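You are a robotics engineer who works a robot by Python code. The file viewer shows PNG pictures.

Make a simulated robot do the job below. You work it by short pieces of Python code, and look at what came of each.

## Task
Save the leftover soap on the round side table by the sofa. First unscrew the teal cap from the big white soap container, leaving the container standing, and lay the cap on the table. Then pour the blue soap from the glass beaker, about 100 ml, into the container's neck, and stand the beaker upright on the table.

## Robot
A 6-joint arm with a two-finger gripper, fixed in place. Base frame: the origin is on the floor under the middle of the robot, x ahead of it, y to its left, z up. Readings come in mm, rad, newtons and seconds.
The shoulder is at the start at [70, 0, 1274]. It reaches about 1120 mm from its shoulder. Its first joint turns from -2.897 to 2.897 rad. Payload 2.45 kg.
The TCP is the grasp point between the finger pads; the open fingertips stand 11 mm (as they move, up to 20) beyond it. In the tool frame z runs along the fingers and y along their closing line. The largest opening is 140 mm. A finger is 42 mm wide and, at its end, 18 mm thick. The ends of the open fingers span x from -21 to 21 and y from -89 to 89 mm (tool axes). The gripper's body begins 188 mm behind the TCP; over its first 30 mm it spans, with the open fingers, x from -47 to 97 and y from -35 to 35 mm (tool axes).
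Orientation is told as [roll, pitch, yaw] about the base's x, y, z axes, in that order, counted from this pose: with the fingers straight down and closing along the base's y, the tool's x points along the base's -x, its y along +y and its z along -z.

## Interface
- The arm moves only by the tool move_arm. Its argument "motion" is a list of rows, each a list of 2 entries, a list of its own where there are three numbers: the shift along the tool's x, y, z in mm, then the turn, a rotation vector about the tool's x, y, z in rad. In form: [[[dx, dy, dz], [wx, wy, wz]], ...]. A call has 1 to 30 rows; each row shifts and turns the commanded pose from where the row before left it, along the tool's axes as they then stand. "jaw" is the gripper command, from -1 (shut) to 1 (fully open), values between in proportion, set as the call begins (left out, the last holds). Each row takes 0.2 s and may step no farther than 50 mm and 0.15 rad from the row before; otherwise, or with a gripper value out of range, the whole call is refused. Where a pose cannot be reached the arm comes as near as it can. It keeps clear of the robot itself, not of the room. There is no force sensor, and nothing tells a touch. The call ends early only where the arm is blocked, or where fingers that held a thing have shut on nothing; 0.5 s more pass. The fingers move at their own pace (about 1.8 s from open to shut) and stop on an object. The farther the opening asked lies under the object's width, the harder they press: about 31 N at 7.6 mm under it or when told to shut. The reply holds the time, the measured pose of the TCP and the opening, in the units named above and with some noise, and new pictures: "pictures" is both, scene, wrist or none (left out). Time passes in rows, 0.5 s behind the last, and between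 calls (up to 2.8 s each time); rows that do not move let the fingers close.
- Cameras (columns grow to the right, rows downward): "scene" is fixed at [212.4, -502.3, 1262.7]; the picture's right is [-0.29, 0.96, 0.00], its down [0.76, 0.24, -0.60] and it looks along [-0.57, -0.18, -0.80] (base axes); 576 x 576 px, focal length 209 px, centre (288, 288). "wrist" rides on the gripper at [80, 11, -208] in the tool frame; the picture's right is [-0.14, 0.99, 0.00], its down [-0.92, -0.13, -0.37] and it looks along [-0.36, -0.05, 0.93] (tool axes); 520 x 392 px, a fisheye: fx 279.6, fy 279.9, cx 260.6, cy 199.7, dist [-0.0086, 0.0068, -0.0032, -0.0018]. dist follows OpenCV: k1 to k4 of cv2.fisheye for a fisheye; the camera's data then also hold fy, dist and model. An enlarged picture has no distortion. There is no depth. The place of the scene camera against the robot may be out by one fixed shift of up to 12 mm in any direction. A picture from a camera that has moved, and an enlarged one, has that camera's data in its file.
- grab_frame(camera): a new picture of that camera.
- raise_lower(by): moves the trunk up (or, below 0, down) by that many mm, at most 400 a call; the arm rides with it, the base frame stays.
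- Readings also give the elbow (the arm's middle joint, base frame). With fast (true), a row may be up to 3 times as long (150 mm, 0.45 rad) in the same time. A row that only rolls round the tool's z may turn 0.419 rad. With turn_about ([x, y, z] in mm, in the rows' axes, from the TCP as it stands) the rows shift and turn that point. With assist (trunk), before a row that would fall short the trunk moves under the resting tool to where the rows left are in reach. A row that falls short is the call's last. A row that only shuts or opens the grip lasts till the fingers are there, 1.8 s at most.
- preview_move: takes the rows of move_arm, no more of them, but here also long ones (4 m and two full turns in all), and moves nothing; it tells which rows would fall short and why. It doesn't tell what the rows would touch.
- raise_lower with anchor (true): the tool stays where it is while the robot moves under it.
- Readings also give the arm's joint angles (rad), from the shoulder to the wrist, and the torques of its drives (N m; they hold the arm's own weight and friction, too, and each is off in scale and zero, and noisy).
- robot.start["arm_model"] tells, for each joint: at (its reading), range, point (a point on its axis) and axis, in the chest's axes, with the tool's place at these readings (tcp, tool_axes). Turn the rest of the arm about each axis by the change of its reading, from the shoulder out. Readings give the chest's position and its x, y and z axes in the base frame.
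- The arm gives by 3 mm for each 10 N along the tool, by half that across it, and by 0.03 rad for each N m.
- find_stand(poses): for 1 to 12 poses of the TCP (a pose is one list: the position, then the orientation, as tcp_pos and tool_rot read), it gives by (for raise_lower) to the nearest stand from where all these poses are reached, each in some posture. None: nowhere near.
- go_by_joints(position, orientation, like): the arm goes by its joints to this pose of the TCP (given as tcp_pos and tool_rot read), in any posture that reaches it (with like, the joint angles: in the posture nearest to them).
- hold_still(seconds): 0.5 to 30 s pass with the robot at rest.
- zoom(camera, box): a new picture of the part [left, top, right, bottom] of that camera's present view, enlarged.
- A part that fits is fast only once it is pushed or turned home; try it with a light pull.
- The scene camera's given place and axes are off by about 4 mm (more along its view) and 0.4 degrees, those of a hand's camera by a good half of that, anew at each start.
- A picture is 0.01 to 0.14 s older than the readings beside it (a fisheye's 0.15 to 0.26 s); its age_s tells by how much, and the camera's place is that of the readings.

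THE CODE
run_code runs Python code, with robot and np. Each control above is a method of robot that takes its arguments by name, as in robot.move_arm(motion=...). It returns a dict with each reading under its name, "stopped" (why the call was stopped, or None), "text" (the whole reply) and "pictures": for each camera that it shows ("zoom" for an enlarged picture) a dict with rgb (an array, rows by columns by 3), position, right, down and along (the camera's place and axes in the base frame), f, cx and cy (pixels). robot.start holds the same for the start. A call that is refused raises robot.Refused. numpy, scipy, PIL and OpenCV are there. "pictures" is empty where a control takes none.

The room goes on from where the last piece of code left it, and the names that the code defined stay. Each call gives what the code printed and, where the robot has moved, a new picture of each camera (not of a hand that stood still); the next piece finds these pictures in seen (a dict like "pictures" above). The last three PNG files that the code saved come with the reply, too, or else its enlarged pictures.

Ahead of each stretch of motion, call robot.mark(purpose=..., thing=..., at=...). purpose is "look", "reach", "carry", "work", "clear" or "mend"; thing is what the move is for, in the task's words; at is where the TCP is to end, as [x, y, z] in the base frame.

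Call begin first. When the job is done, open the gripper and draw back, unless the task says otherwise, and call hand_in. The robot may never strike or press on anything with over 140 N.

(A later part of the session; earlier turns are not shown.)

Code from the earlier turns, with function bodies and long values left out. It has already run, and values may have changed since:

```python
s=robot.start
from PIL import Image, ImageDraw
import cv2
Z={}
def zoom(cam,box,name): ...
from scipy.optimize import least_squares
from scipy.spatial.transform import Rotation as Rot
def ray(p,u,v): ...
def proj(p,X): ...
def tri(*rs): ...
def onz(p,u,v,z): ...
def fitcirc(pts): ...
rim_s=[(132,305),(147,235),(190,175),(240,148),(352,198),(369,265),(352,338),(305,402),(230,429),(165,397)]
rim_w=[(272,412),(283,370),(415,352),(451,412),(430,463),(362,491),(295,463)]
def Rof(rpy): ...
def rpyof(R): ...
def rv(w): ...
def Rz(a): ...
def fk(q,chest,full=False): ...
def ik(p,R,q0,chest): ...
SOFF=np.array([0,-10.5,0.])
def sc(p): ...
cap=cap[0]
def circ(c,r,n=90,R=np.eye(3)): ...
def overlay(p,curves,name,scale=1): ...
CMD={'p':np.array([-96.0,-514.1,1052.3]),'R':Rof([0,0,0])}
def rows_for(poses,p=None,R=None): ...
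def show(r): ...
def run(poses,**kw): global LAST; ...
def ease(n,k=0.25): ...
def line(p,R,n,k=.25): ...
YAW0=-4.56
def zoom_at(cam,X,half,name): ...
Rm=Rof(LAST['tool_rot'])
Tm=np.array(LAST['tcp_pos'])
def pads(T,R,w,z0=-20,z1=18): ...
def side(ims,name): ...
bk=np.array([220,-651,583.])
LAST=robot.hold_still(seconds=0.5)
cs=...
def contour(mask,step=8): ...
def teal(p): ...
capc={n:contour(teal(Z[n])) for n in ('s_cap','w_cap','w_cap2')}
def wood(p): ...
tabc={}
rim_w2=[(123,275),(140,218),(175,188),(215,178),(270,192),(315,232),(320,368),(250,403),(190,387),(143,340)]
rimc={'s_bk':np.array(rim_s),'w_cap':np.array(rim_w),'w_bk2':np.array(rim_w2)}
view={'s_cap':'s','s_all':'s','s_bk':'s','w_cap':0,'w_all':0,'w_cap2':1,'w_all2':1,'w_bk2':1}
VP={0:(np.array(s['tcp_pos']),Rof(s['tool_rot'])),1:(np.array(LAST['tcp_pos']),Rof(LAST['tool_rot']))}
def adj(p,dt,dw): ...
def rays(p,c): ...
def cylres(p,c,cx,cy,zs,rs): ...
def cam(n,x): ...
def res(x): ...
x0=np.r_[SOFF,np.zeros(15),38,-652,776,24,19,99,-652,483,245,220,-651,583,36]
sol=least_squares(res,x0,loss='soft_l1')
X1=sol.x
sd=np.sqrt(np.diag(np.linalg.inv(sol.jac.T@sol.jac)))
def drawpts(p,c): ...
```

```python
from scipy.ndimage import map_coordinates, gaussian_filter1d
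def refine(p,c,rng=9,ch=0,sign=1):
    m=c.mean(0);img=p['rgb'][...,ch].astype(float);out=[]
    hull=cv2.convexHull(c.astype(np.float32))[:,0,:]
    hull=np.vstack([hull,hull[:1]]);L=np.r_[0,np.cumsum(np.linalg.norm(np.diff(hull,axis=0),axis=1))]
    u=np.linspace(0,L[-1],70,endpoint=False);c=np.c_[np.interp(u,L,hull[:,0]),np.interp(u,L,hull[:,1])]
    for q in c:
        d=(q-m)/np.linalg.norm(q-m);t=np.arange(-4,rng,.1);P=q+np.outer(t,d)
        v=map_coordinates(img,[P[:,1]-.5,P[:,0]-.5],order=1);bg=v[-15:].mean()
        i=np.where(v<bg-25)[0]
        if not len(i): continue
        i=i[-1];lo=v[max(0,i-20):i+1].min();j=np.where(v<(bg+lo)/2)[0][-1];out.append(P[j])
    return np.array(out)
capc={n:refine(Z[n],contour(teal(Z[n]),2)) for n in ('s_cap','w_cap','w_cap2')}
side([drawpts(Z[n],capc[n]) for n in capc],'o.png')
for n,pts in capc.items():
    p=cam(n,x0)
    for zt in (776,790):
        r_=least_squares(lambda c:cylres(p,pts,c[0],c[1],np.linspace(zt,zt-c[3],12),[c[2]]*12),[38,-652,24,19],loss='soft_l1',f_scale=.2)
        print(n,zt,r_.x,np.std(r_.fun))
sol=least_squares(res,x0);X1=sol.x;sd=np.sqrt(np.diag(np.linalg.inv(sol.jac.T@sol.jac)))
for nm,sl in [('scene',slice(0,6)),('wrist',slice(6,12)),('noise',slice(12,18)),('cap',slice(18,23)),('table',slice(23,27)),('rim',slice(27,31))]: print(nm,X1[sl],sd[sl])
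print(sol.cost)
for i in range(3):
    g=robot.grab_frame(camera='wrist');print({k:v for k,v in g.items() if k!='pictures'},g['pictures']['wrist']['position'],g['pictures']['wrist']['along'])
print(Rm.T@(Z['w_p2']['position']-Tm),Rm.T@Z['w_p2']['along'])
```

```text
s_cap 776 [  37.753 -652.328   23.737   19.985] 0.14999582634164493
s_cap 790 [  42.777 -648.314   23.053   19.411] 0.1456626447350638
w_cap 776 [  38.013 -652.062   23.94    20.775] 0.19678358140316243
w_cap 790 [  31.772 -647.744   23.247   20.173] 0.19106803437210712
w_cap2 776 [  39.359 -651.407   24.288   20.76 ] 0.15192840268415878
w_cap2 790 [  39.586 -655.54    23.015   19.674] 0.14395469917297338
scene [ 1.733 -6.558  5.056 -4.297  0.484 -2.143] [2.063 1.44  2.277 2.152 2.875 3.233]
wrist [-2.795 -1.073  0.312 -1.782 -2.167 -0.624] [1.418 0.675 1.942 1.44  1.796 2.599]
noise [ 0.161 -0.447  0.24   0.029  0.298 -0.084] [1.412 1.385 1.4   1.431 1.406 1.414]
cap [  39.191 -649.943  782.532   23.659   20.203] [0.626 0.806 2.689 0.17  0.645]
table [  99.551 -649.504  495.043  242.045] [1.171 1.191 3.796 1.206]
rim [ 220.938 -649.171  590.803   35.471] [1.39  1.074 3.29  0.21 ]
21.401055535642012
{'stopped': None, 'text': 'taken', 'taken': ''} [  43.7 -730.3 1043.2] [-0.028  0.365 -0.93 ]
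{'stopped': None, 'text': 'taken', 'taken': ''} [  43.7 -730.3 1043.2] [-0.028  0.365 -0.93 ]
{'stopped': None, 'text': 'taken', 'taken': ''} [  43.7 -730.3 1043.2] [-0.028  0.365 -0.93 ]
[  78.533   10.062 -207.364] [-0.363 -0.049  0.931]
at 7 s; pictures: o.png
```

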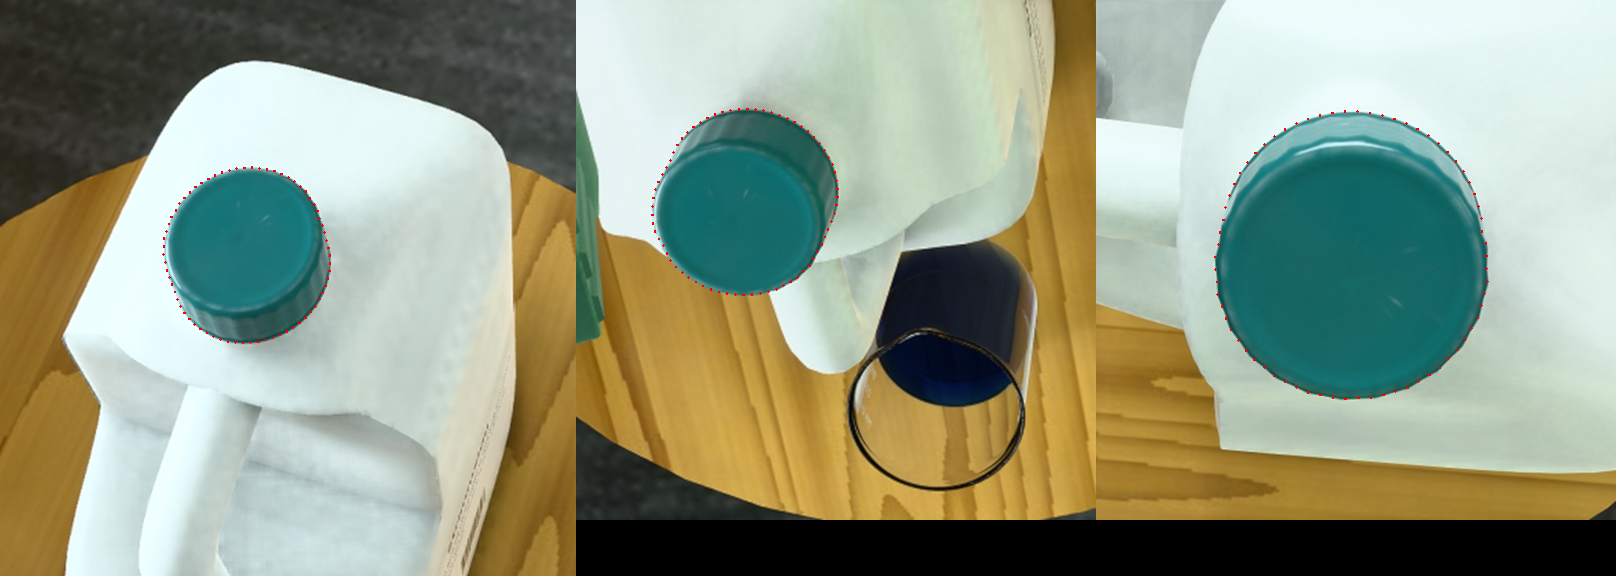

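```python
MP=np.array([80,11,-207.6]);MR=np.stack([VP[0][1].T@Z['w_cap'][k] for k in ('right','down','along')],1)
MR=Rot.from_matrix(np.stack([MR,np.stack([VP[1][1].T@Z['w_cap2'][k] for k in ('right','down','along')],1)])).mean().as_matrix()
def wcam(p,T,R,x,noise=np.zeros(3)):
    q=dict(p);R=rv(noise/1000)@R;q['position']=T+R@(MP+x[6:9]);M=R@rv(x[9:12]/1000)@MR
    q['right'],q['down'],q['along']=M.T;return q
def cam(n,x):
    v=view[n]
    if v=='s': return adj(Z[n],x[0:3],x[3:6]/1000)
    return wcam(Z[n],*VP[v],x,x[12+3*v:15+3*v])
def padres(x):
    a,w,z0=x[31:34];o=[]
    for n,sy,pp in (('w_f1',-1,[(289,188),(339,393)]),('w_f2',1,[(149,208),(150,416)])):
        p=wcam(Z[n],np.zeros(3),np.eye(3),x);o.append((proj(p,[[a,sy*w/2,z0],[-a,sy*w/2,z0]])-pp).ravel()/2)
    return np.r_[np.concatenate(o),(w-141)/1.5]
res2=lambda x:np.r_[res(x),padres(x)]
x0=np.r_[SOFF,np.zeros(15),38,-652,776,24,19,99,-652,483,245,220,-651,583,36,16,141,-25]
sol=least_squares(res2,x0);X1=sol.x;sd=np.sqrt(np.diag(np.linalg.inv(sol.jac.T@sol.jac)))
for nm,sl in [('scene',slice(0,6)),('wrist',slice(6,12)),('noise',slice(12,18)),('cap',slice(18,23)),('table',slice(23,27)),('rim',slice(27,31)),('pad',slice(31,34))]: print(nm,X1[sl],sd[sl])
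print(sol.cost,padres(X1))
```

```text
scene [ 7.297 -6.903  6.702 -7.138  2.687 -6.811] [1.871 1.449 2.222 2.049 2.836 2.801]
wrist [ 2.391 -0.188  0.44  -0.58  -5.59   3.173] [0.888 0.399 1.942 1.355 1.505 1.54 ]
noise [-1.454 -1.603 -0.241 -0.116  1.21  -0.402] [1.35  1.367 1.326 1.425 1.338 1.406]
cap [  39.828 -653.414  776.012   24.189   20.033] [0.218 0.437 2.339 0.134 0.638]
table [ 101.121 -653.219  488.83   244.786] [0.783 0.801 3.46  1.008]
rim [ 224.421 -653.413  583.847   36.003] [0.897 0.627 2.907 0.174]
pad [ 17.334 136.057 -13.528] [0.228 1.198 2.58 ]
44.23533130877129 [-1.891 -0.2    1.928 -1.213  0.003  0.253  1.539  0.095 -3.295]
at 7 s; pictures: none, as the robot has not moved
```

```python
robot.mark(purpose='reach',thing='teal cap',at=[39.5,-651.8,781])
poses=line([39.6,-652.0,781],Rof([0,0,YAW0]),6,.4)
r=run(poses+[poses[-1]]*1,jaw=0.05)
zoom_at('wrist',[39.5,-651.5,772],70,'w_cap3');zoom_at('scene',[39.5,-651.5,772],40,'s_cap3');
```

```text
stopped None t 8.4 tcp [40.5, -650.6, 778.9] rot [0.001, 0.002, 1.723] grip 73.1
 q [1.618, 1.183, 0.0, 1.353, 0.002, 0.604, 2.941] tau [-0.38, -22.47, 0.4, -6.0, -0.22, -0.05, 0.08] chest [40.4, 0.2, 1275.1]
 err [ 0.9  1.4 -2.1] [-0.002  0.001 -0.   ]
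at 8 s; pictures: scene, wrist, 037_zoom.png, 039_zoom.png
```

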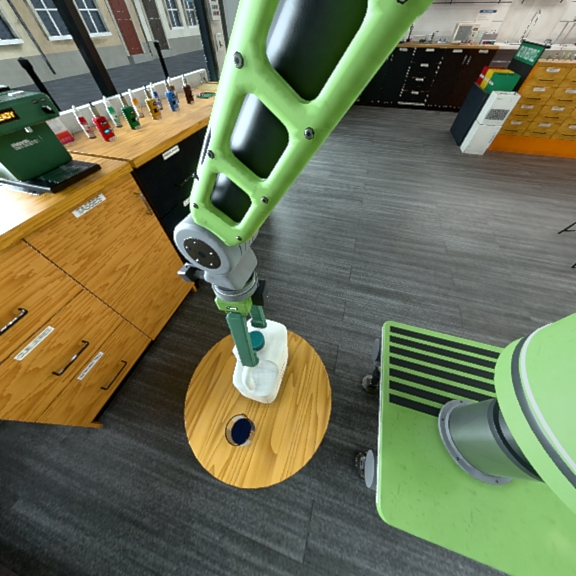

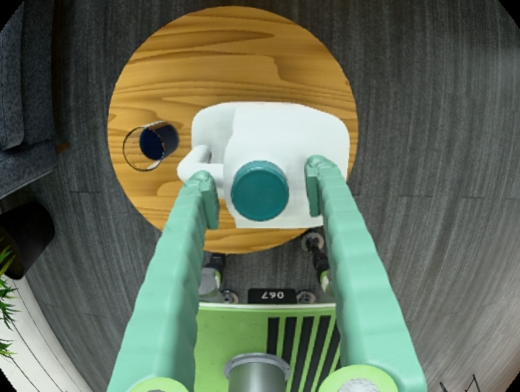

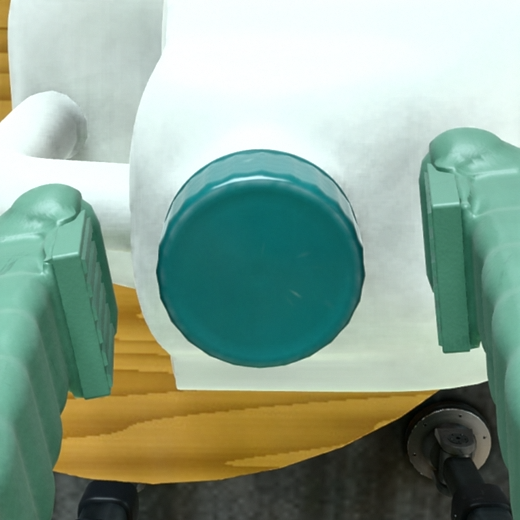

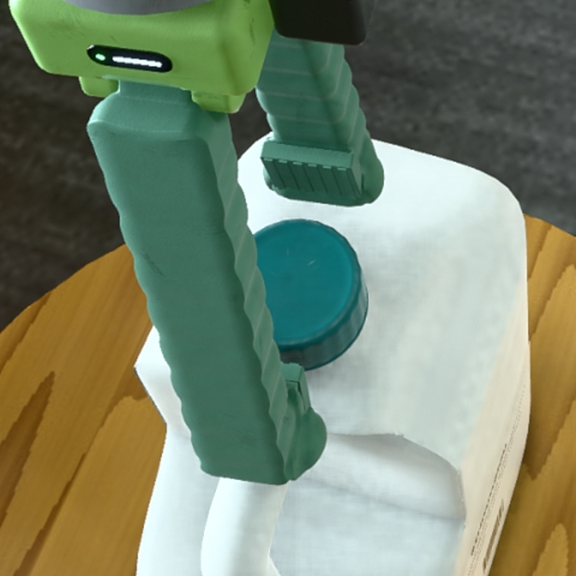

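```python
VP[2]=(np.array(LAST['tcp_pos']),Rof(LAST['tool_rot']))
zoom('wrist',[100,0,365,265],'w_all3');zoom_at('wrist',[222,-650,545],45,'w_bk3')
view.update({'w_cap3':2,'w_all3':2,'w_bk3':2})
m=teal(Z['w_cap3']);m[:,:140]=0;m[:,390:]=0
capc['w_cap3']=refine(Z['w_cap3'],contour(m,2))
c=contour(wood(Z['w_all3']),12);X=np.array([onz(Z['w_all3'],*q,485) for q in c]);tabc['w_all3']=c[abs(np.hypot(X[:,0]-101,X[:,1]+652)-246)<5]
print(VP[2][1].T@(Z['w_cap3']['position']-VP[2][0]),VP[2][1].T@Z['w_cap3']['along'])
def cam(n,x):
    v=view[n]
    if v=='s': return adj(Z[n],x[0:3],x[3:6]/1000)
    return wcam(Z[n],*VP[v],x,x[12+3*v:15+3*v] if v<2 else x[34:37])
def padres(x):
    a,w,z0=x[31:34];o=[]
    for n,sy,pp in (('w_cap3',-1,[(80,257),(109,397)]),('w_cap3',1,[(432,208),(443,352)])):
        p=wcam(Z[n],np.zeros(3),np.eye(3),x);o.append((proj(p,[[a,sy*w/2,z0],[-a,sy*w/2,z0]])-pp).ravel()/2)
    return np.r_[np.concatenate(o),(w-73)/3,(z0+19)/5,x[34:37]/1.5]
x0=np.r_[SOFF,np.zeros(15),38,-652,776,24,19,99,-652,483,245,220,-651,583,36,16,73,-20,0,0,0]
def fitall():
    global X1,sol
    sol=least_squares(res2,x0);X1=sol.x;sd=np.sqrt(np.diag(np.linalg.inv(sol.jac.T@sol.jac)))
    for nm,sl in [('scene',slice(0,6)),('wrist',slice(6,12)),('noise',slice(12,18)),('cap',slice(18,23)),('table',slice(23,27)),('rim',slice(27,31)),('pad',slice(31,37))]: print(nm,X1[sl],sd[sl])
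    print(sol.cost,padres(X1))
fitall()
print('cap in tool',VP[2][1].T@(X1[18:21]-VP[2][0]))
for n in ('w_cap2','w_cap3'):
    pts=capc[n]
    for p in (Z[n],cam(n,x0)):
      for zt in (776,782):
        r_=least_squares(lambda c:cylres(p,pts,c[0],c[1],np.linspace(zt,zt-c[3],12),[c[2]]*12),[38,-652,24,19],loss='soft_l1',f_scale=.2)
        print(n,zt,r_.x,np.std(r_.fun))
print(fk(np.array(LAST['joint angles']),np.array(LAST['chest position']))[0])
```

```text
[  79.611   12.256 -210.629] [-0.366 -0.053  0.929]
scene [ 5.81  -6.878  7.999 -5.679 -2.452 -4.737] [1.823 1.418 2.171 1.954 2.541 2.859]
wrist [ 2.65   0.375  0.042  1.967 -5.152  1.904] [1.019 0.411 1.825 1.211 1.49  1.909]
noise [ 1.19  -3.417  1.037  0.276 -1.483 -0.512] [1.335 1.311 1.341 1.166 1.102 1.397]
cap [  40.853 -653.338  775.268   24.159   20.362] [0.219 0.473 2.072 0.135 0.591]
table [ 103.805 -653.114  484.438  246.18 ] [0.656 0.695 2.763 0.841]
rim [ 226.797 -652.939  582.183   36.192] [0.821 0.639 2.502 0.163]
pad [16.871 75.277 -9.302 -1.623 -0.7   -0.548] [0.292 0.868 2.498 1.254 1.17  1.493]
97.11212240239699 [-0.303 -0.456  0.611 -0.85   0.127  0.795  0.319  1.003  0.759  1.94
 -1.082 -0.467 -0.366]
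cap in tool [2.753 0.063 3.638]
w_cap2 776 [  39.359 -651.407   24.288   20.76 ] 0.15192840268415878
w_cap2 782 [  39.456 -653.178   23.742   20.295] 0.14851090019046206
w_cap2 776 [  39.373 -652.624   24.32    20.771] 0.15170242457270844
w_cap2 782 [  39.469 -654.4     23.775   20.305] 0.14829448399480083
w_cap3 776 [  40.055 -650.175   24.079   21.824] 0.1901798520723088
w_cap3 782 [  40.071 -652.437   23.403   21.211] 0.18482381647998214
w_cap3 776 [  41.128 -652.098   23.72    21.539] 0.1890724635632362
w_cap3 782 [  41.15  -654.343   23.045   20.925] 0.1836715176554547
[  39.989 -651.457  782.365]
at 8 s; pictures: 041_zoom.png, 043_zoom.png
```

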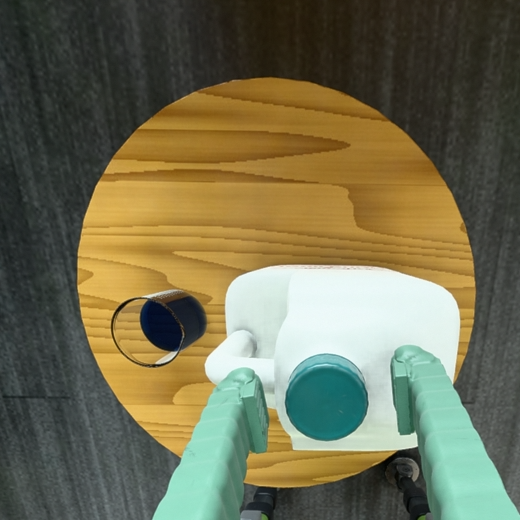

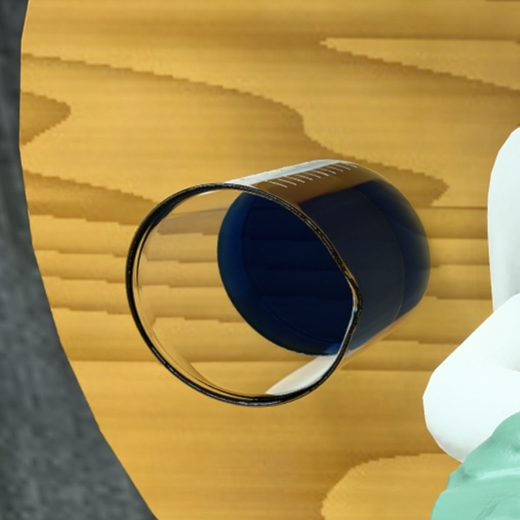

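```python
robot.mark(purpose='reach',thing='teal cap',at=[39.8,-653.3,777])
poses=line([39.8,-653.3,777],Rof([0,0,YAW0]),1)
r=run(poses+[poses[-1]]*4,jaw=-1)
zoom('wrist',[190,120,330,260],'w_cap4');zoom_at('scene',[39.5,-651.5,772],40,'s_cap4');
print(fk(np.array(LAST['joint angles']),np.array(LAST['chest position']))[0])
```

```text
stopped None t 9.9 tcp [40.4, -652.7, 777.5] rot [-0.003, 0.001, 1.722] grip 47.2
 q [1.618, 1.196, 0.0, 1.339, 0.005, 0.609, 2.937] tau [1.74, -22.68, 0.82, -5.94, -0.81, -0.21, 0.09] chest [40.5, 0.3, 1275.1]
 err [0.6 0.6 0.5] [-0.001 -0.003 -0.001]
[  40.615 -651.927  777.404]
at 10 s; pictures: scene, wrist, 045_zoom.png, 047_zoom.png
```

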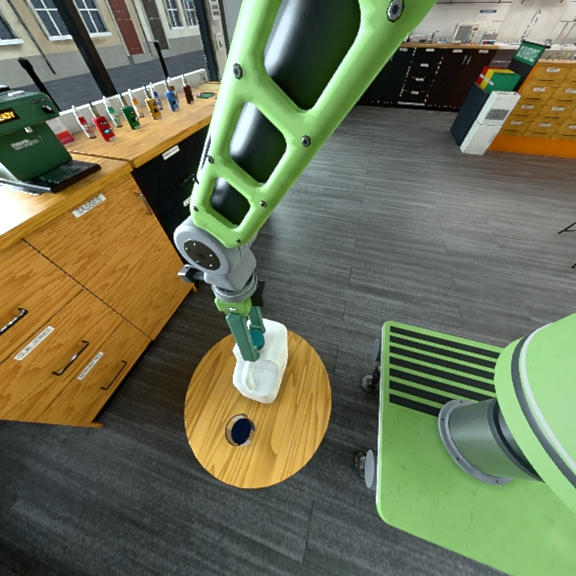

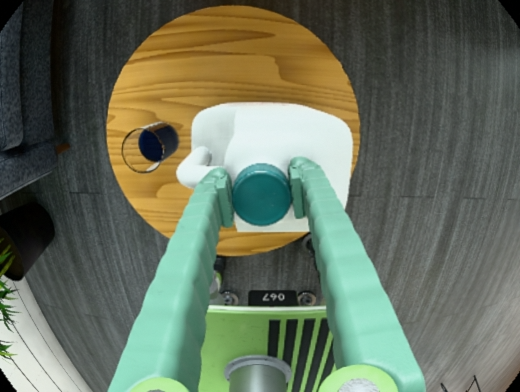

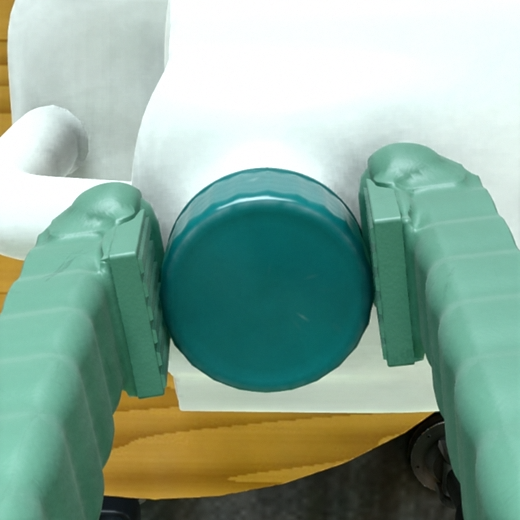

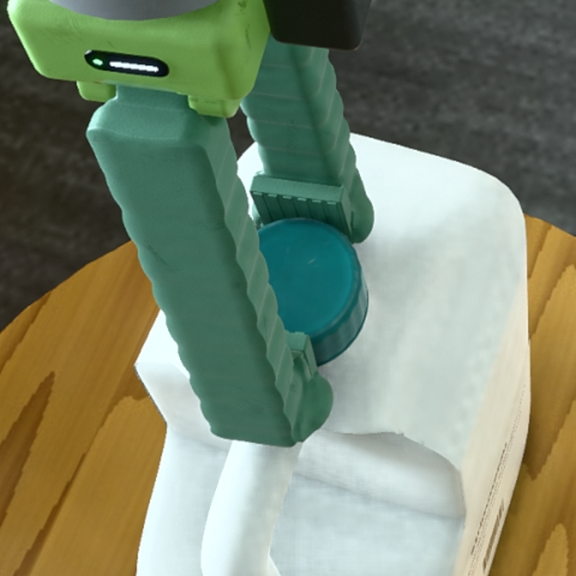

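```python
CP=np.array([40.6,-653.0,777.])
robot.mark(purpose='work',thing='teal cap',at=CP.tolist())
yaw=YAW0
poses=[(CP,Rof([0,0,yaw+a])) for a in (0.04,0.10,0.17,0.25)];yaw+=.25
r=run(poses)
zoom('wrist',[190,120,330,260],'w_cap5');zoom_at('scene',[39.5,-651.5,772],40,'s_cap5');
zoom('scene',[170,305,350,495],'s_all5')
print(fk(np.array(LAST['joint angles']),np.array(LAST['chest position']))[0])
```

```text
stopped None t 11.0 tcp [40.4, -652.0, 776.0] rot [0.002, -0.001, 1.966] grip 47.2
 q [1.616, 1.194, 0.0, 1.342, -0.002, 0.604, 2.705] tau [0.92, -23.05, 0.37, -4.96, -0.63, 0.19, -0.1] chest [40.4, 0.3, 1275.1]
 err [-0.2  1.  -1. ] [ 0.     0.002 -0.007]
[  40.525 -652.676  777.954]
at 11 s; pictures: scene, wrist, 050_zoom.png, 052_zoom.png, 053_zoom.png
```

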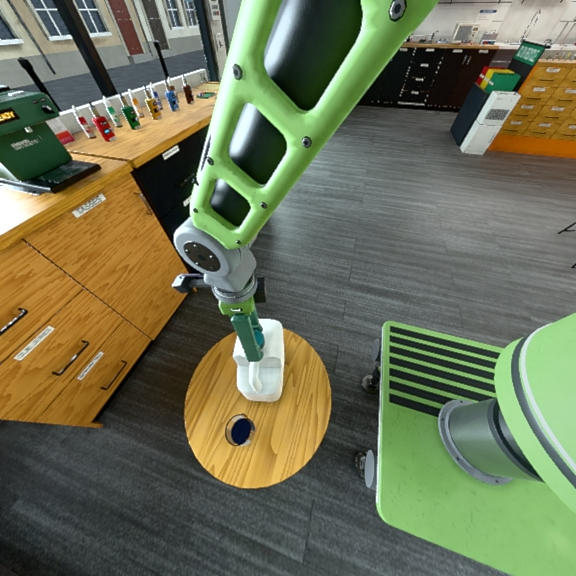

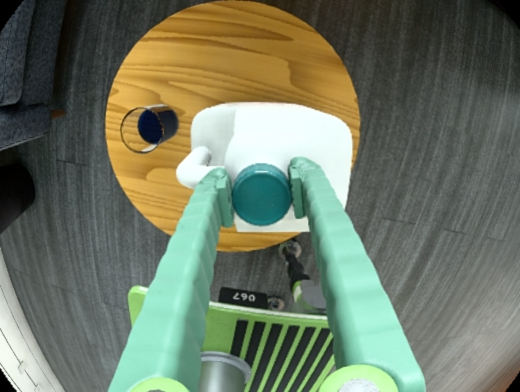

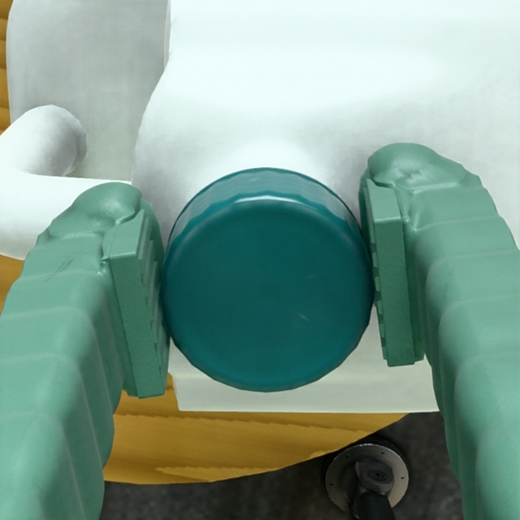

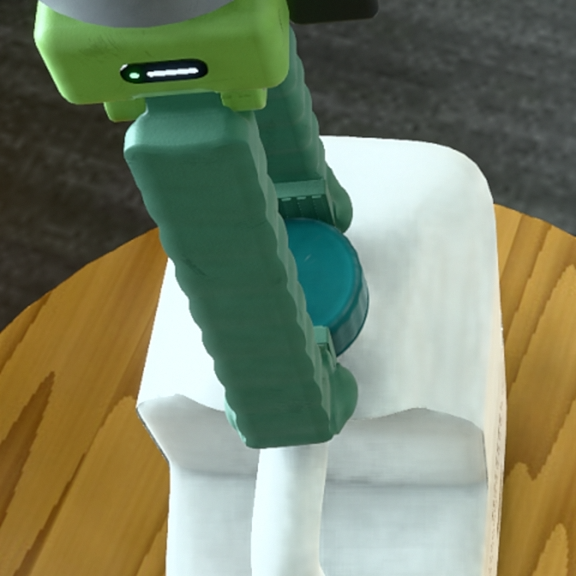

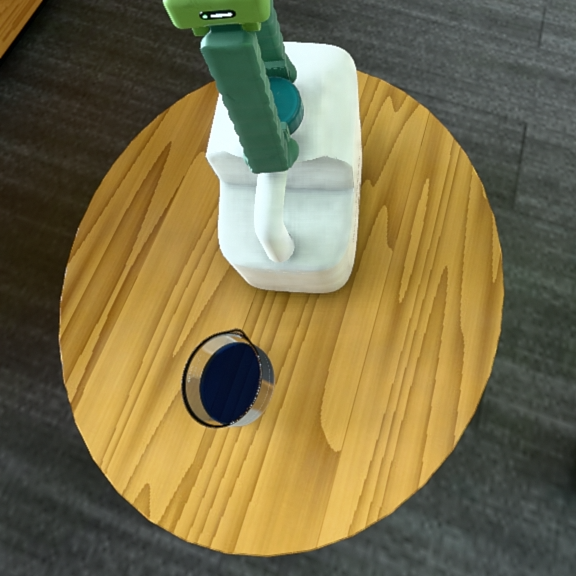

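```python
robot.mark(purpose='work',thing='teal cap',at=(CP-[0,0,8]).tolist())
poses=[(CP-[0,0,d],Rof([0,0,yaw+a])) for d,a in ((3,0),(6,0),(8,0),(8,.03),(8,.08),(8,.13),(8,.18))];yaw+=.18
r=run(poses)
zoom('wrist',[190,120,330,260],'w_cap6');
zoom('scene',[170,305,350,495],'s_all6')
print(fk(np.array(LAST['joint angles']),np.array(LAST['chest position']))[0])
```

```text
stopped None t 12.7 tcp [40.1, -654.4, 777.0] rot [0.001, 0.003, 2.131] grip 47.2
 q [1.618, 1.197, 0.0, 1.335, 0.002, 0.606, 2.534] tau [-0.61, -14.9, 0.56, -0.8, -0.92, -0.31, -0.7] chest [39.1, 1.2, 1274.9]
 err [-0.5 -1.4  8. ] [-0.003 -0.001 -0.022]
[  38.556 -653.897  777.559]
at 13 s; pictures: scene, wrist, 056_zoom.png, 057_zoom.png
```

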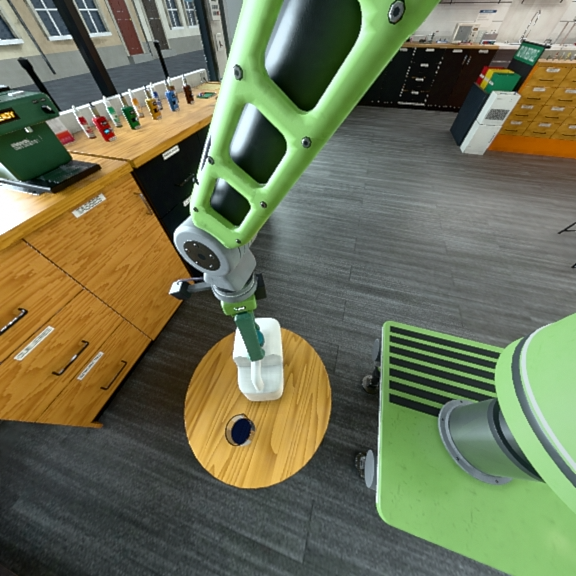

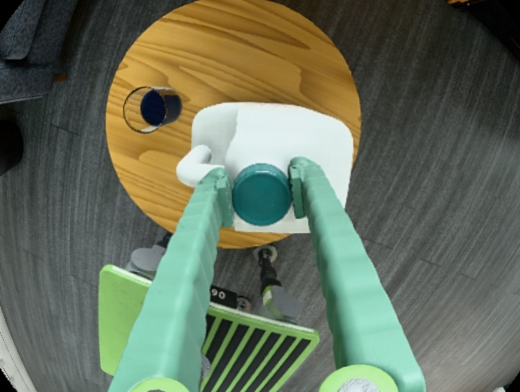

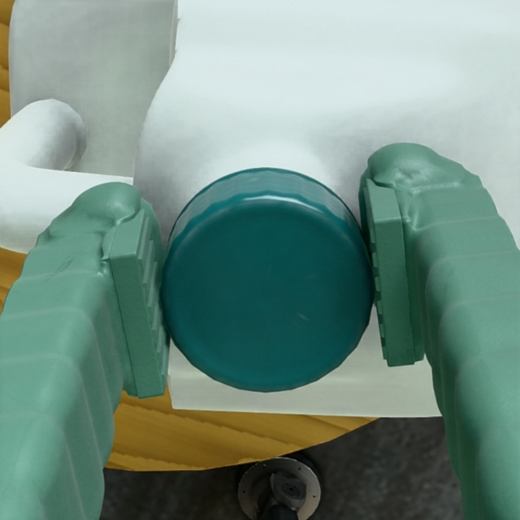

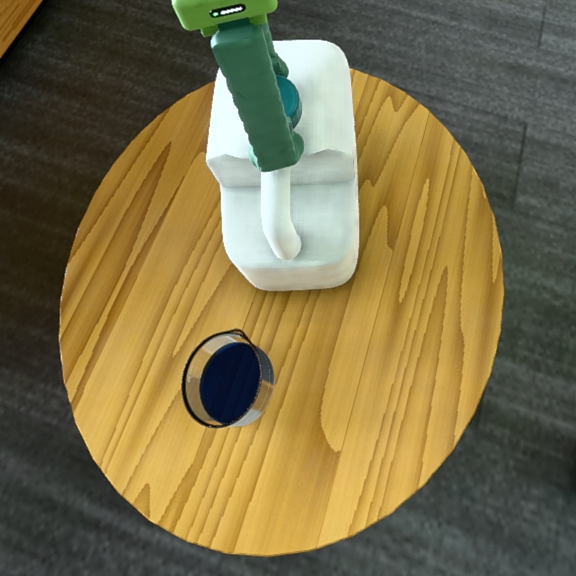

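```python
robot.mark(purpose='work',thing='teal cap',at=(CP-[0,0,16]).tolist())
poses=[(CP-[0,0,d],Rof([0,0,yaw+a])) for d,a in ((11,0),(14,0),(16,0),(16,0),(16,.03),(16,.07),(16,.11))];yaw+=.11
r=run(poses)
zoom('wrist',[190,120,330,260],'w_cap7');
zoom('scene',[170,305,350,495],'s_all7')
print(fk(np.array(LAST['joint angles']),np.array(LAST['chest position']))[0],LAST['chest axes'])
```

```text
stopped None t 14.3 tcp [38.5, -657.4, 776.9] rot [0.004, 0.006, 2.243] grip 46.9
 q [1.618, 1.204, 0.0, 1.323, 0.005, 0.613, 2.419] tau [-1.39, -8.26, 0.63, 1.71, -0.12, -1.18, -0.61] chest [40.1, 0.8, 1274.9]
 err [-2.1 -4.4 15.9] [-0.007 -0.001 -0.02 ]
[  40.042 -655.927  776.009] [[1.0, 0.0, 0.0002], [0.0, 1.0, -0.0019], [-0.0002, 0.0019, 1.0]]
at 14 s; pictures: scene, wrist, 060_zoom.png, 061_zoom.png
```

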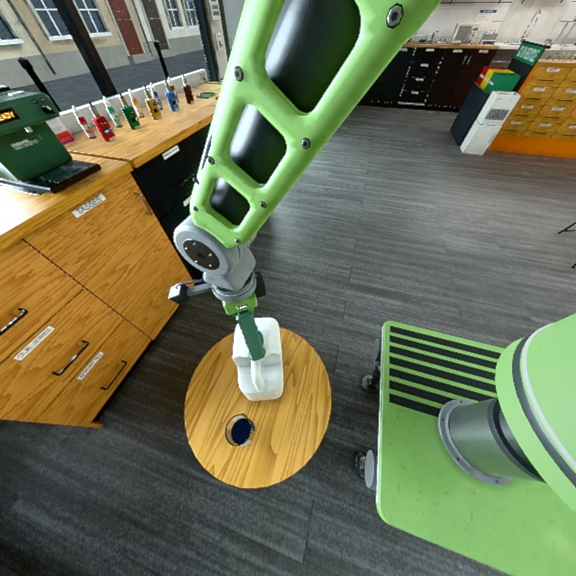

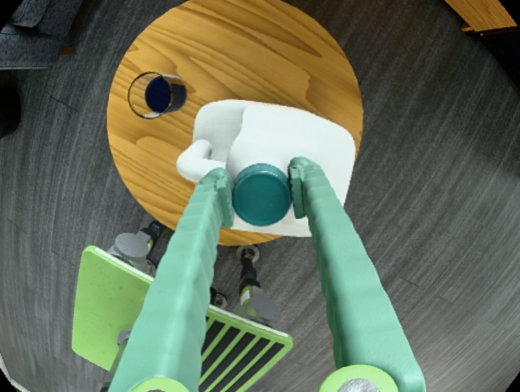

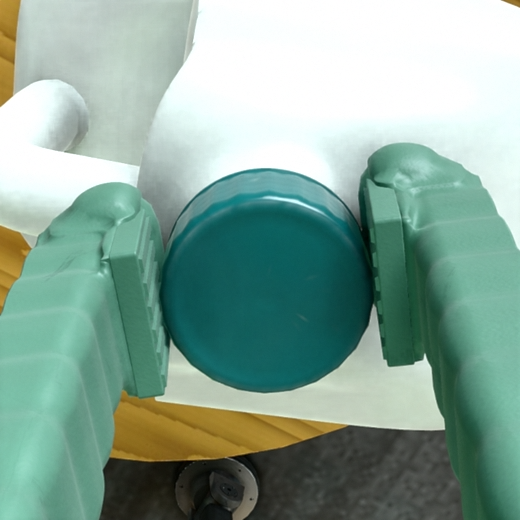

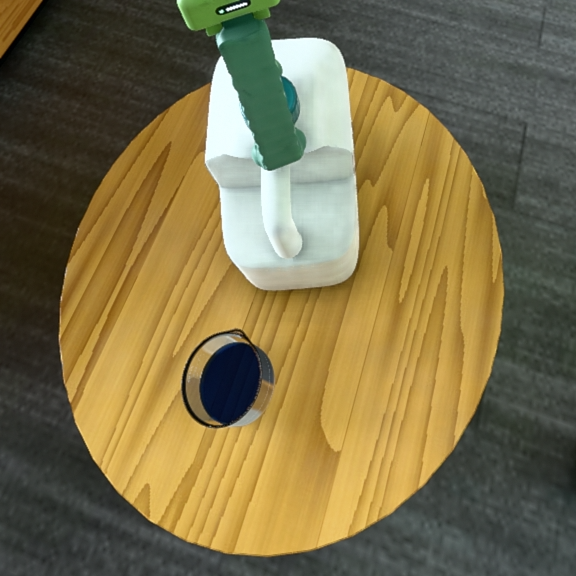

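```python
poses=[(CP+[0,min(3,1.5*(i+1)),-16],Rof([0,0,yaw+a])) for i,a in enumerate((.03,.09,.18,.3,.44,.58,.72,.82))];yaw+=.82
r=run(poses)
zoom('wrist',[190,120,330,260],'w_cap8');
zoom('scene',[170,305,350,495],'s_all8')
print(fk(np.array(LAST['joint angles']),np.array(LAST['chest position']))[0],LAST['chest axes'])
```

```text
stopped None t 16.2 tcp [40.6, -653.9, 779.1] rot [0.008, 0.002, 3.075] grip 46.9
 q [1.618, 1.197, 0.0, 1.335, 0.005, 0.604, 1.587] tau [-0.87, -6.45, 0.75, 5.13, -0.46, 0.18, -0.12] chest [40.1, 0.7, 1274.9]
 err [ 0.  -3.9 18.1] [-0.008 -0.001 -0.008]
[  40.104 -655.005  777.563] [[1.0, 0.0, 0.0002], [0.0, 1.0, -0.0018], [-0.0002, 0.0018, 1.0]]
at 16 s; pictures: scene, wrist, 064_zoom.png, 065_zoom.png
```

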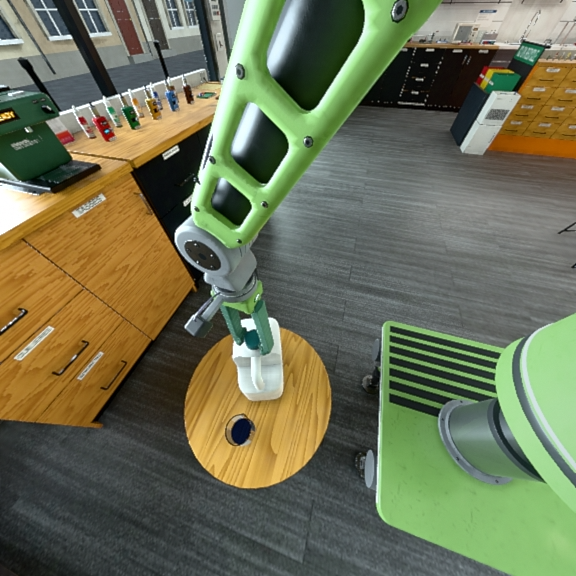

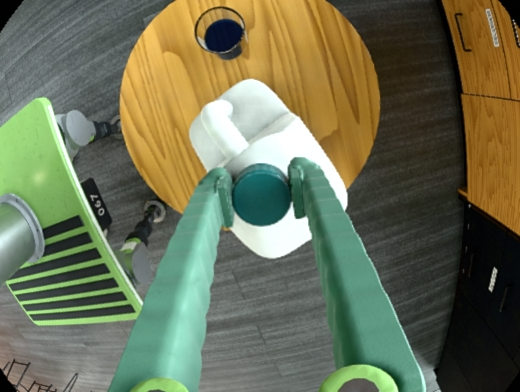

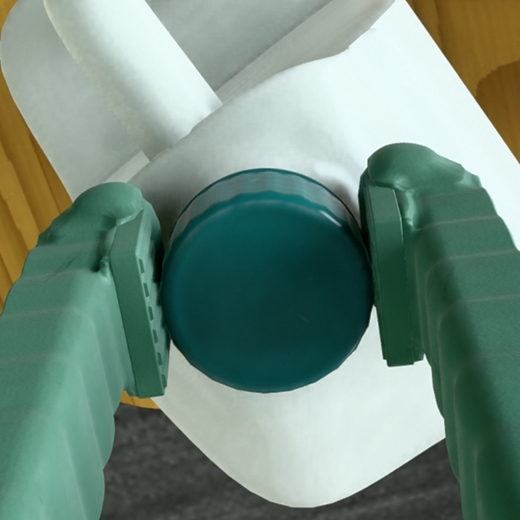

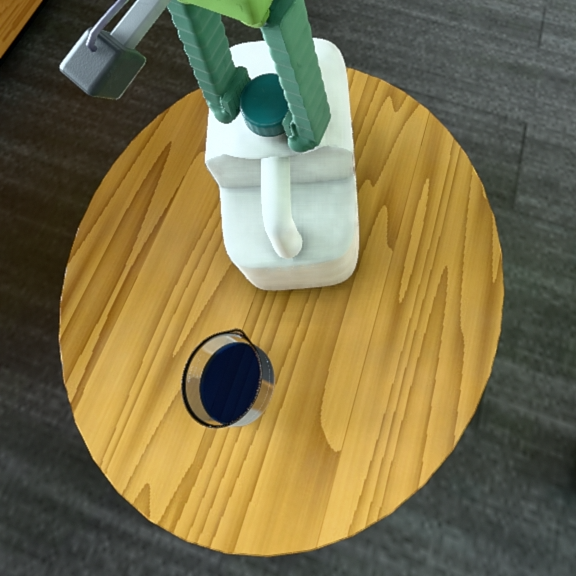

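```python
P2=np.array([40.3,-653.0,771.5])
robot.mark(purpose='work',thing='teal cap',at=P2.tolist())
steps=[.07,.14,.14]+[.22]+[.3]*12+[.22,.1,.04]
p0=CMD['p'].copy();poses=[]
for i,d in enumerate(steps):
    yaw+=d;poses.append((p0+(P2-p0)*min(1,(i+1)/3),Rof([0,0,yaw])))
print(sum(steps),robot.preview_move(motion=rows_for(poses))['text'])
r=run(poses)
zoom('wrist',[190,120,330,260],'w_cap9');
zoom('scene',[170,305,350,495],'s_all9');zoom('scene',[225,310,295,380],'s_cap9')
print(fk(np.array(LAST['joint angles']),np.array(LAST['chest position']))[0],LAST['chest axes'])
```

```text
4.53 every row is in reach
stopped None t 20.4 tcp [39.8, -655.7, 780.4] rot [-0.008, 0.01, 1.322] grip 46.9
 q [1.62, 1.19, 0.0, 1.34, 0.01, 0.6, -2.95] tau [3.59, -13.4, 0.7, 2.21, -1.28, 1.68, -0.14] chest [41.2, 0.7, 1274.1]
 err [-0.5 -2.7  8.9] [-0.012 -0.005 -0.008]
[  40.614 -656.75   780.101] [[1.0, 0.0, -0.0001], [0.0, 1.0, -0.0007], [0.0001, 0.0007, 1.0]]
at 20 s; pictures: scene, wrist, 069_zoom.png, 070_zoom.png, 071_zoom.png
```

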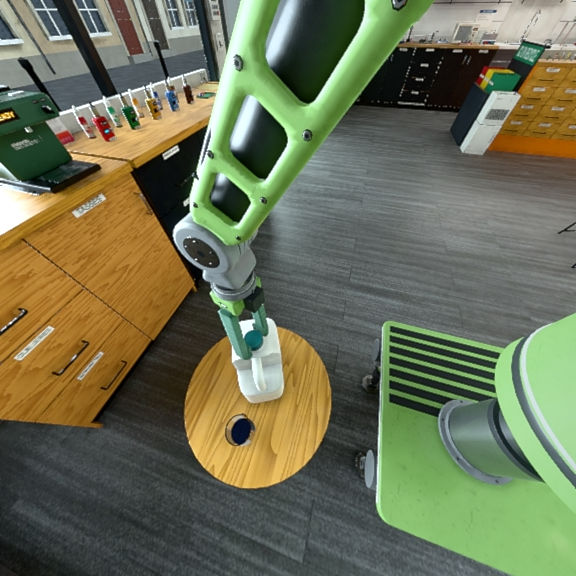

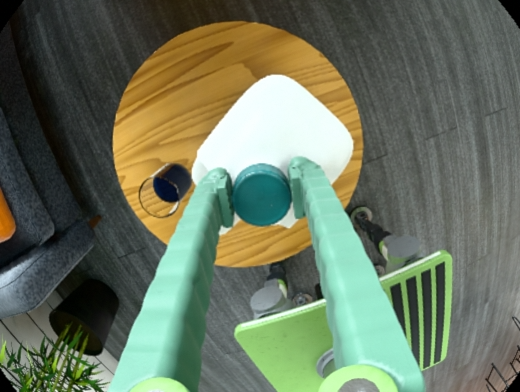

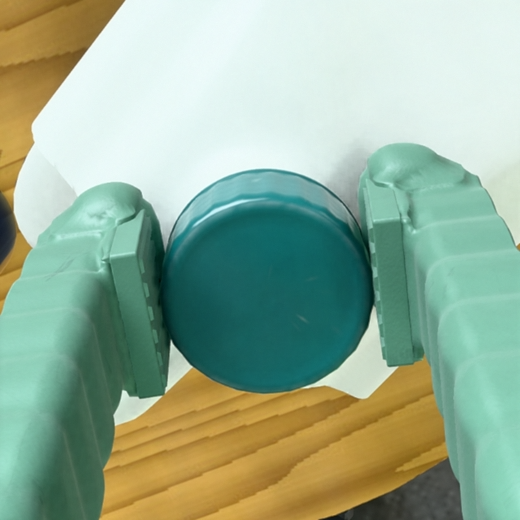

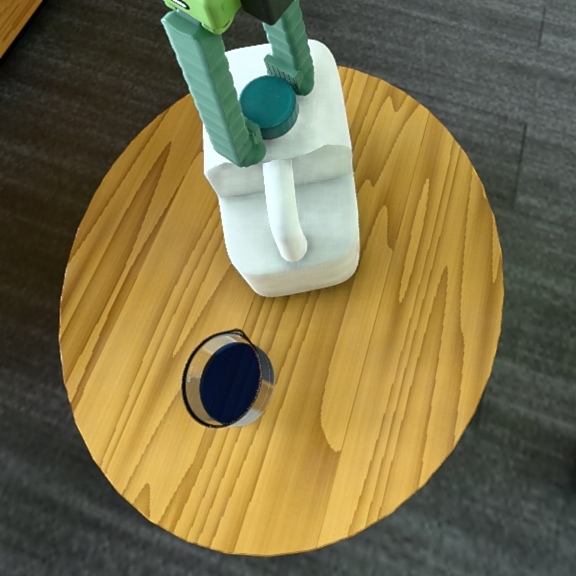

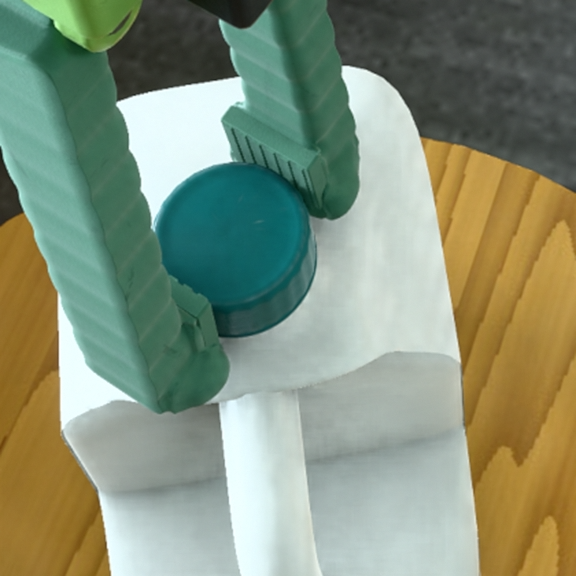

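```python
S=lambda n:adj(Z[n],X1[0:3],X1[3:6]/1000)
for n,a,b in (('s_all',(206,139),(343,187)),('s_all8',(206,161),(353,150)),('s_all9',(205,173),(351,147))):
    A,B=onz(S(n),*a,700),onz(S(n),*b,700);print(n,np.degrees(np.arctan2(*(B-A)[[1,0]])),(A+B)/2)
robot.mark(purpose='work',thing='teal cap',at=[41,-656,786])
poses=line([41,-656,786],CMD['R'],4,.3)
r=run(poses+poses[-1:])
zoom('wrist',[190,120,330,260],'w_cap10');
zoom('scene',[170,305,350,495],'s_all10');zoom('scene',[225,310,295,380],'s_cap10')
print(fk(np.array(LAST['joint angles']),np.array(LAST['chest position']))[0],LAST['chest axes'])
```

```text
s_all 88.08429597746961 [  64.964 -653.202  700.   ]
s_all8 111.07141626699391 [  57.313 -649.589  700.   ]
s_all9 117.0042631314025 [  61.255 -648.956  700.   ]
stopped None t 21.5 tcp [40.6, -655.0, 785.4] rot [-0.002, 0.004, 1.325] grip 46.9
 q [1.616, 1.18, 0.0, 1.34, 0.003, 0.618, -2.943] tau [0.95, -22.0, 0.78, -4.66, -0.13, 0.95, 0.0] chest [39.0, 0.3, 1274.2]
 err [-0.4  1.  -0.6] [-0.004 -0.001 -0.005]
[  39.833 -656.352  786.728] [[1.0, 0.0, 0.0], [0.0, 1.0, 0.0001], [0.0, -0.0001, 1.0]]
at 22 s; pictures: scene, wrist, 074_zoom.png, 075_zoom.png, 076_zoom.png
```

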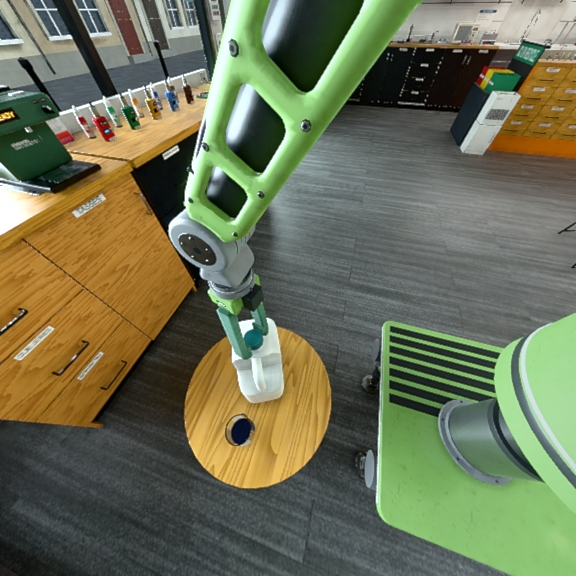

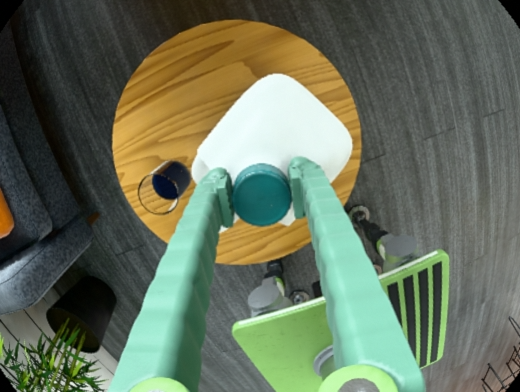

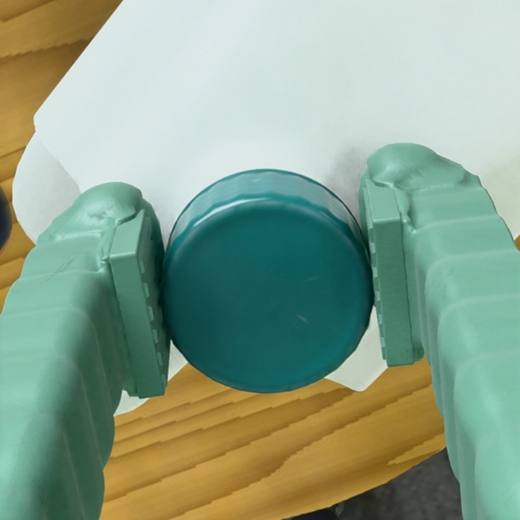

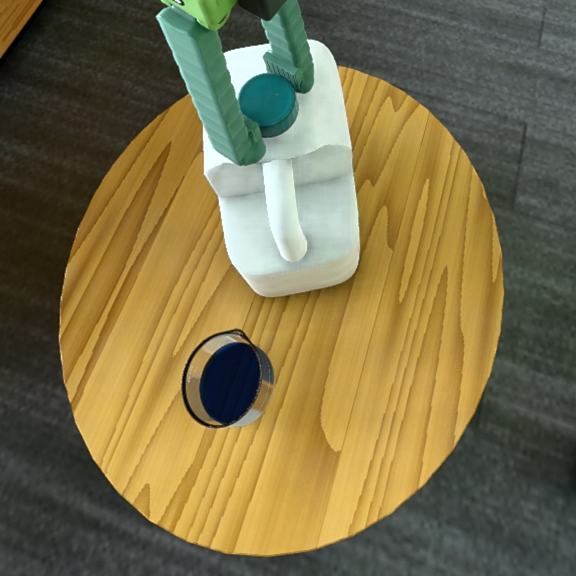

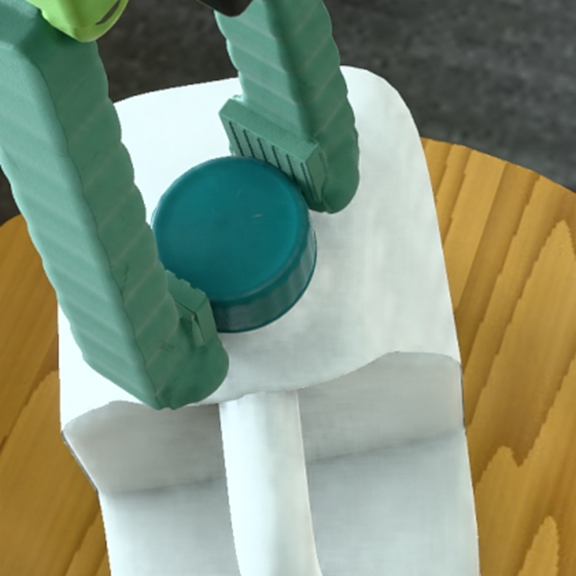

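```python
TZ=486.
BK=np.array([225.5,-652.5,TZ]);NECK=np.array([41,-656,773.])
def grasp_R(a,b):
    a,b=np.radians([a,b]);z=np.array([-np.cos(a)*np.sin(b),-np.cos(a)*np.cos(b),-np.sin(a)]);x=np.array([-np.sin(a)*np.sin(b),-np.sin(a)*np.cos(b),np.cos(a)])
    return np.stack([x,np.cross(z,x),z],1)
def tiltR(th,phi): return Rz(np.radians(phi))@rv([0,-np.radians(th),0])
for cz in (1275,1200):
  ch=np.array([40.3,.2,cz])
  for a,b in ((30,30),(30,45),(40,45),(40,60),(50,45),(50,60),(55,75)):
    Rg=grasp_R(a,b);G=BK+[0,0,45];lip=BK+[-40,0,97]
    q,e=ik(G,Rg,[1.2,1.5,0,.9,0,.3,-2.2],ch)
    print(cz,a,b,'grasp',q.round(2),round(e,1))
    if e>1: continue
    for u in np.linspace(0,1,6)[1:]: q,e=ik(G+[0,0,250*u],Rg,q,ch)
    print('     lifted',q.round(2),round(e,1))
    for th in (30,60,90,120):
        M=tiltR(th,0);q,e=ik(NECK+[0,0,15]+M@(G-lip),M@Rg,q,ch);print('     ',th,q.round(2),round(e,1))
```

```text
1275 30 30 grasp [ 0.95  2.06  0.    0.77 -1.8   0.94 -0.36] 0.8
     lifted [ 0.95  1.38  0.    1.63 -1.92  1.   -0.14] 0.0
      30 [ 1.4   1.28  0.    1.94 -2.82  0.93  0.64] 0.0
      60 [ 1.37  1.19  0.    2.   -2.86  0.91  1.07] 90.0
      90 [ 1.3   1.26  0.    2.07 -2.86  1.26  1.62] 179.8
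      120 [ 1.29  1.52  0.    1.99 -2.86  1.82  2.3 ] 232.9
1275 30 45 grasp [ 0.93  2.06  0.    0.62 -1.45  0.99 -0.53] 25.2
1275 40 45 grasp [ 0.97  2.06  0.    0.54 -1.3   0.9  -0.7 ] 0.0
     lifted [ 0.97  1.33  0.    1.47 -1.46  0.86 -0.45] 0.0
      30 [ 1.41  1.16  0.    1.84 -2.61  0.48  0.56] 0.0
      60 [ 1.45  1.06  0.    1.84 -2.86  0.28  1.02] 98.4
      90 [ 1.4   0.99  0.    1.92 -2.86  0.39  1.38] 225.8
      120 [ 1.23  1.5   0.    2.04 -2.86  1.81  2.44] 306.8
1275 40 60 grasp [ 0.98  2.06  0.    0.43 -1.06  1.   -0.76] 29.9
1275 50 45 grasp [ 1.04  1.91  0.    0.76 -1.25  0.72 -0.74] 0.0
     lifted [ 1.04  1.25  0.    1.5  -1.35  0.69 -0.61] 0.0
      30 [ 1.49  1.13  0.    1.79 -2.86  0.25  0.72] 6.9
      60 [ 1.77  1.15  0.    1.77 -1.25 -0.58 -0.99] 0.0
      90 [ 1.98  1.34  0.    1.53 -1.59 -1.08 -0.61] 0.0
      120 [ 2.09  1.67  0.    1.1  -1.62 -1.58 -0.29] 0.0
1275 50 60 grasp [ 1.03  2.06  0.    0.36 -0.9   0.95 -0.93] 9.0
1275 55 75 grasp [ 1.08  2.06  0.    0.26 -0.69  1.03 -0.93] 27.4
1200 30 30 grasp [ 0.95  1.82  0.    1.13 -1.89  0.98 -0.21] 0.0
     lifted [ 0.95  1.2   0.    1.77 -1.9   0.98 -0.18] 0.0
      30 [ 1.4   1.09  0.    2.06 -2.81  0.88  0.61] 0.0
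      60 [ 1.38  0.99  0.    2.11 -2.86  0.81  1.05] 87.6
      90 [ 1.31  1.04  0.    2.2  -2.86  1.15  1.59] 178.7
      120 [ 1.29  1.34  0.    2.16 -2.86  1.81  2.3 ] 233.0
1200 30 45 grasp [ 0.92  1.91  0.    0.79 -1.45  1.05 -0.5 ] 0.0
     lifted [ 0.92  1.26  0.    1.54 -1.5   1.04 -0.4 ] 0.0
      30 [ 1.31  1.05  0.    1.95 -2.33  0.63  0.4 ] 0.0
      60 [ 1.44  0.91  0.    2.01 -2.86  0.41  1.05] 52.2
      90 [ 1.42  0.82  0.    2.03 -2.86  0.38  1.4 ] 171.7
      120 [ 1.27  1.13  0.    2.25 -2.86  1.46  2.23] 272.5
1200 40 45 grasp [ 0.97  1.77  0.    0.98 -1.42  0.87 -0.51] 0.0
     lifted [ 0.97  1.17  0.    1.59 -1.42  0.87 -0.51] 0.0
      30 [ 1.41  0.99  0.    1.94 -2.52  0.41  0.46] 0.0
      60 [ 1.46  0.88  0.    1.92 -2.86  0.19  1.  ] 93.0
      90 [ 1.44  0.8   0.    1.96 -2.86  0.2   1.33] 220.0
      120 [ 1.23  1.32  0.    2.2  -2.86  1.8   2.44] 306.9
1200 40 60 grasp [ 0.96  1.95  0.    0.51 -1.03  1.09 -0.78] 0.0
     lifted [ 0.96  1.25  0.    1.33 -1.09  1.03 -0.66] 0.0
      30 [ 1.36  1.    0.    1.78 -1.53  0.33 -0.31] 0.0
      60 [ 1.64  0.91  0.    1.85 -1.56 -0.25 -0.33] 0.0
      90 [ 1.9   1.03  0.    1.71 -1.73 -0.84 -0.19] 0.0
      120 [ 2.07  1.32  0.    1.4  -1.76 -1.37 -0.04] 0.0
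1200 50 45 grasp [ 1.04  1.67  0.    1.09 -1.35  0.69 -0.6 ] 0.0
     lifted [ 1.04  1.09  0.    1.6  -1.28  0.71 -0.7 ] 0.0
      30 [ 1.5   0.96  0.    1.89 -2.86  0.18  0.7 ] 2.2
      60 [ 1.77  0.98  0.    1.86 -1.36 -0.56 -0.85] 0.0
      90 [ 1.98  1.17  0.    1.65 -1.61 -1.09 -0.56] 0.0
      120 [ 2.09  1.48  0.    1.32 -1.62 -1.58 -0.31] 0.0
1200 50 60 grasp [ 1.03  1.78  0.    0.78 -0.98  0.89 -0.79] 0.0
     lifted [ 1.03  1.17  0.    1.39 -0.98  0.89 -0.79] 0.0
      30 [ 1.46  0.97  0.    1.76 -0.96  0.17 -0.96] 0.0
      60 [ 1.73  0.96  0.    1.75 -1.86 -0.47 -0.12] 0.0
      90 [ 1.95  1.14  0.    1.55 -1.84 -1.04 -0.12] 0.0
      120 [ 2.08  1.47  0.    1.19 -1.77 -1.56  0.03] 0.0
1200 55 75 grasp [ 1.07  1.93  0.    0.36 -0.67  1.12 -0.95] 0.0
     lifted [ 1.07  1.23  0.    1.19 -0.71  1.02 -0.86] 0.0
      30 [ 1.48  1.02  0.    1.57 -0.21  0.42 -1.52] 0.0
      60 [ 1.74  1.02  0.    1.55  0.82  0.66 -2.6 ] 0.0
      90 [ 1.95  1.23  0.    1.32  1.07  1.19 -2.82] 0.0
      120 [ 2.05  1.61  0.    0.85  1.26  1.72 -2.72] 0.0
at 22 s; pictures: none, as the robot has not moved
```

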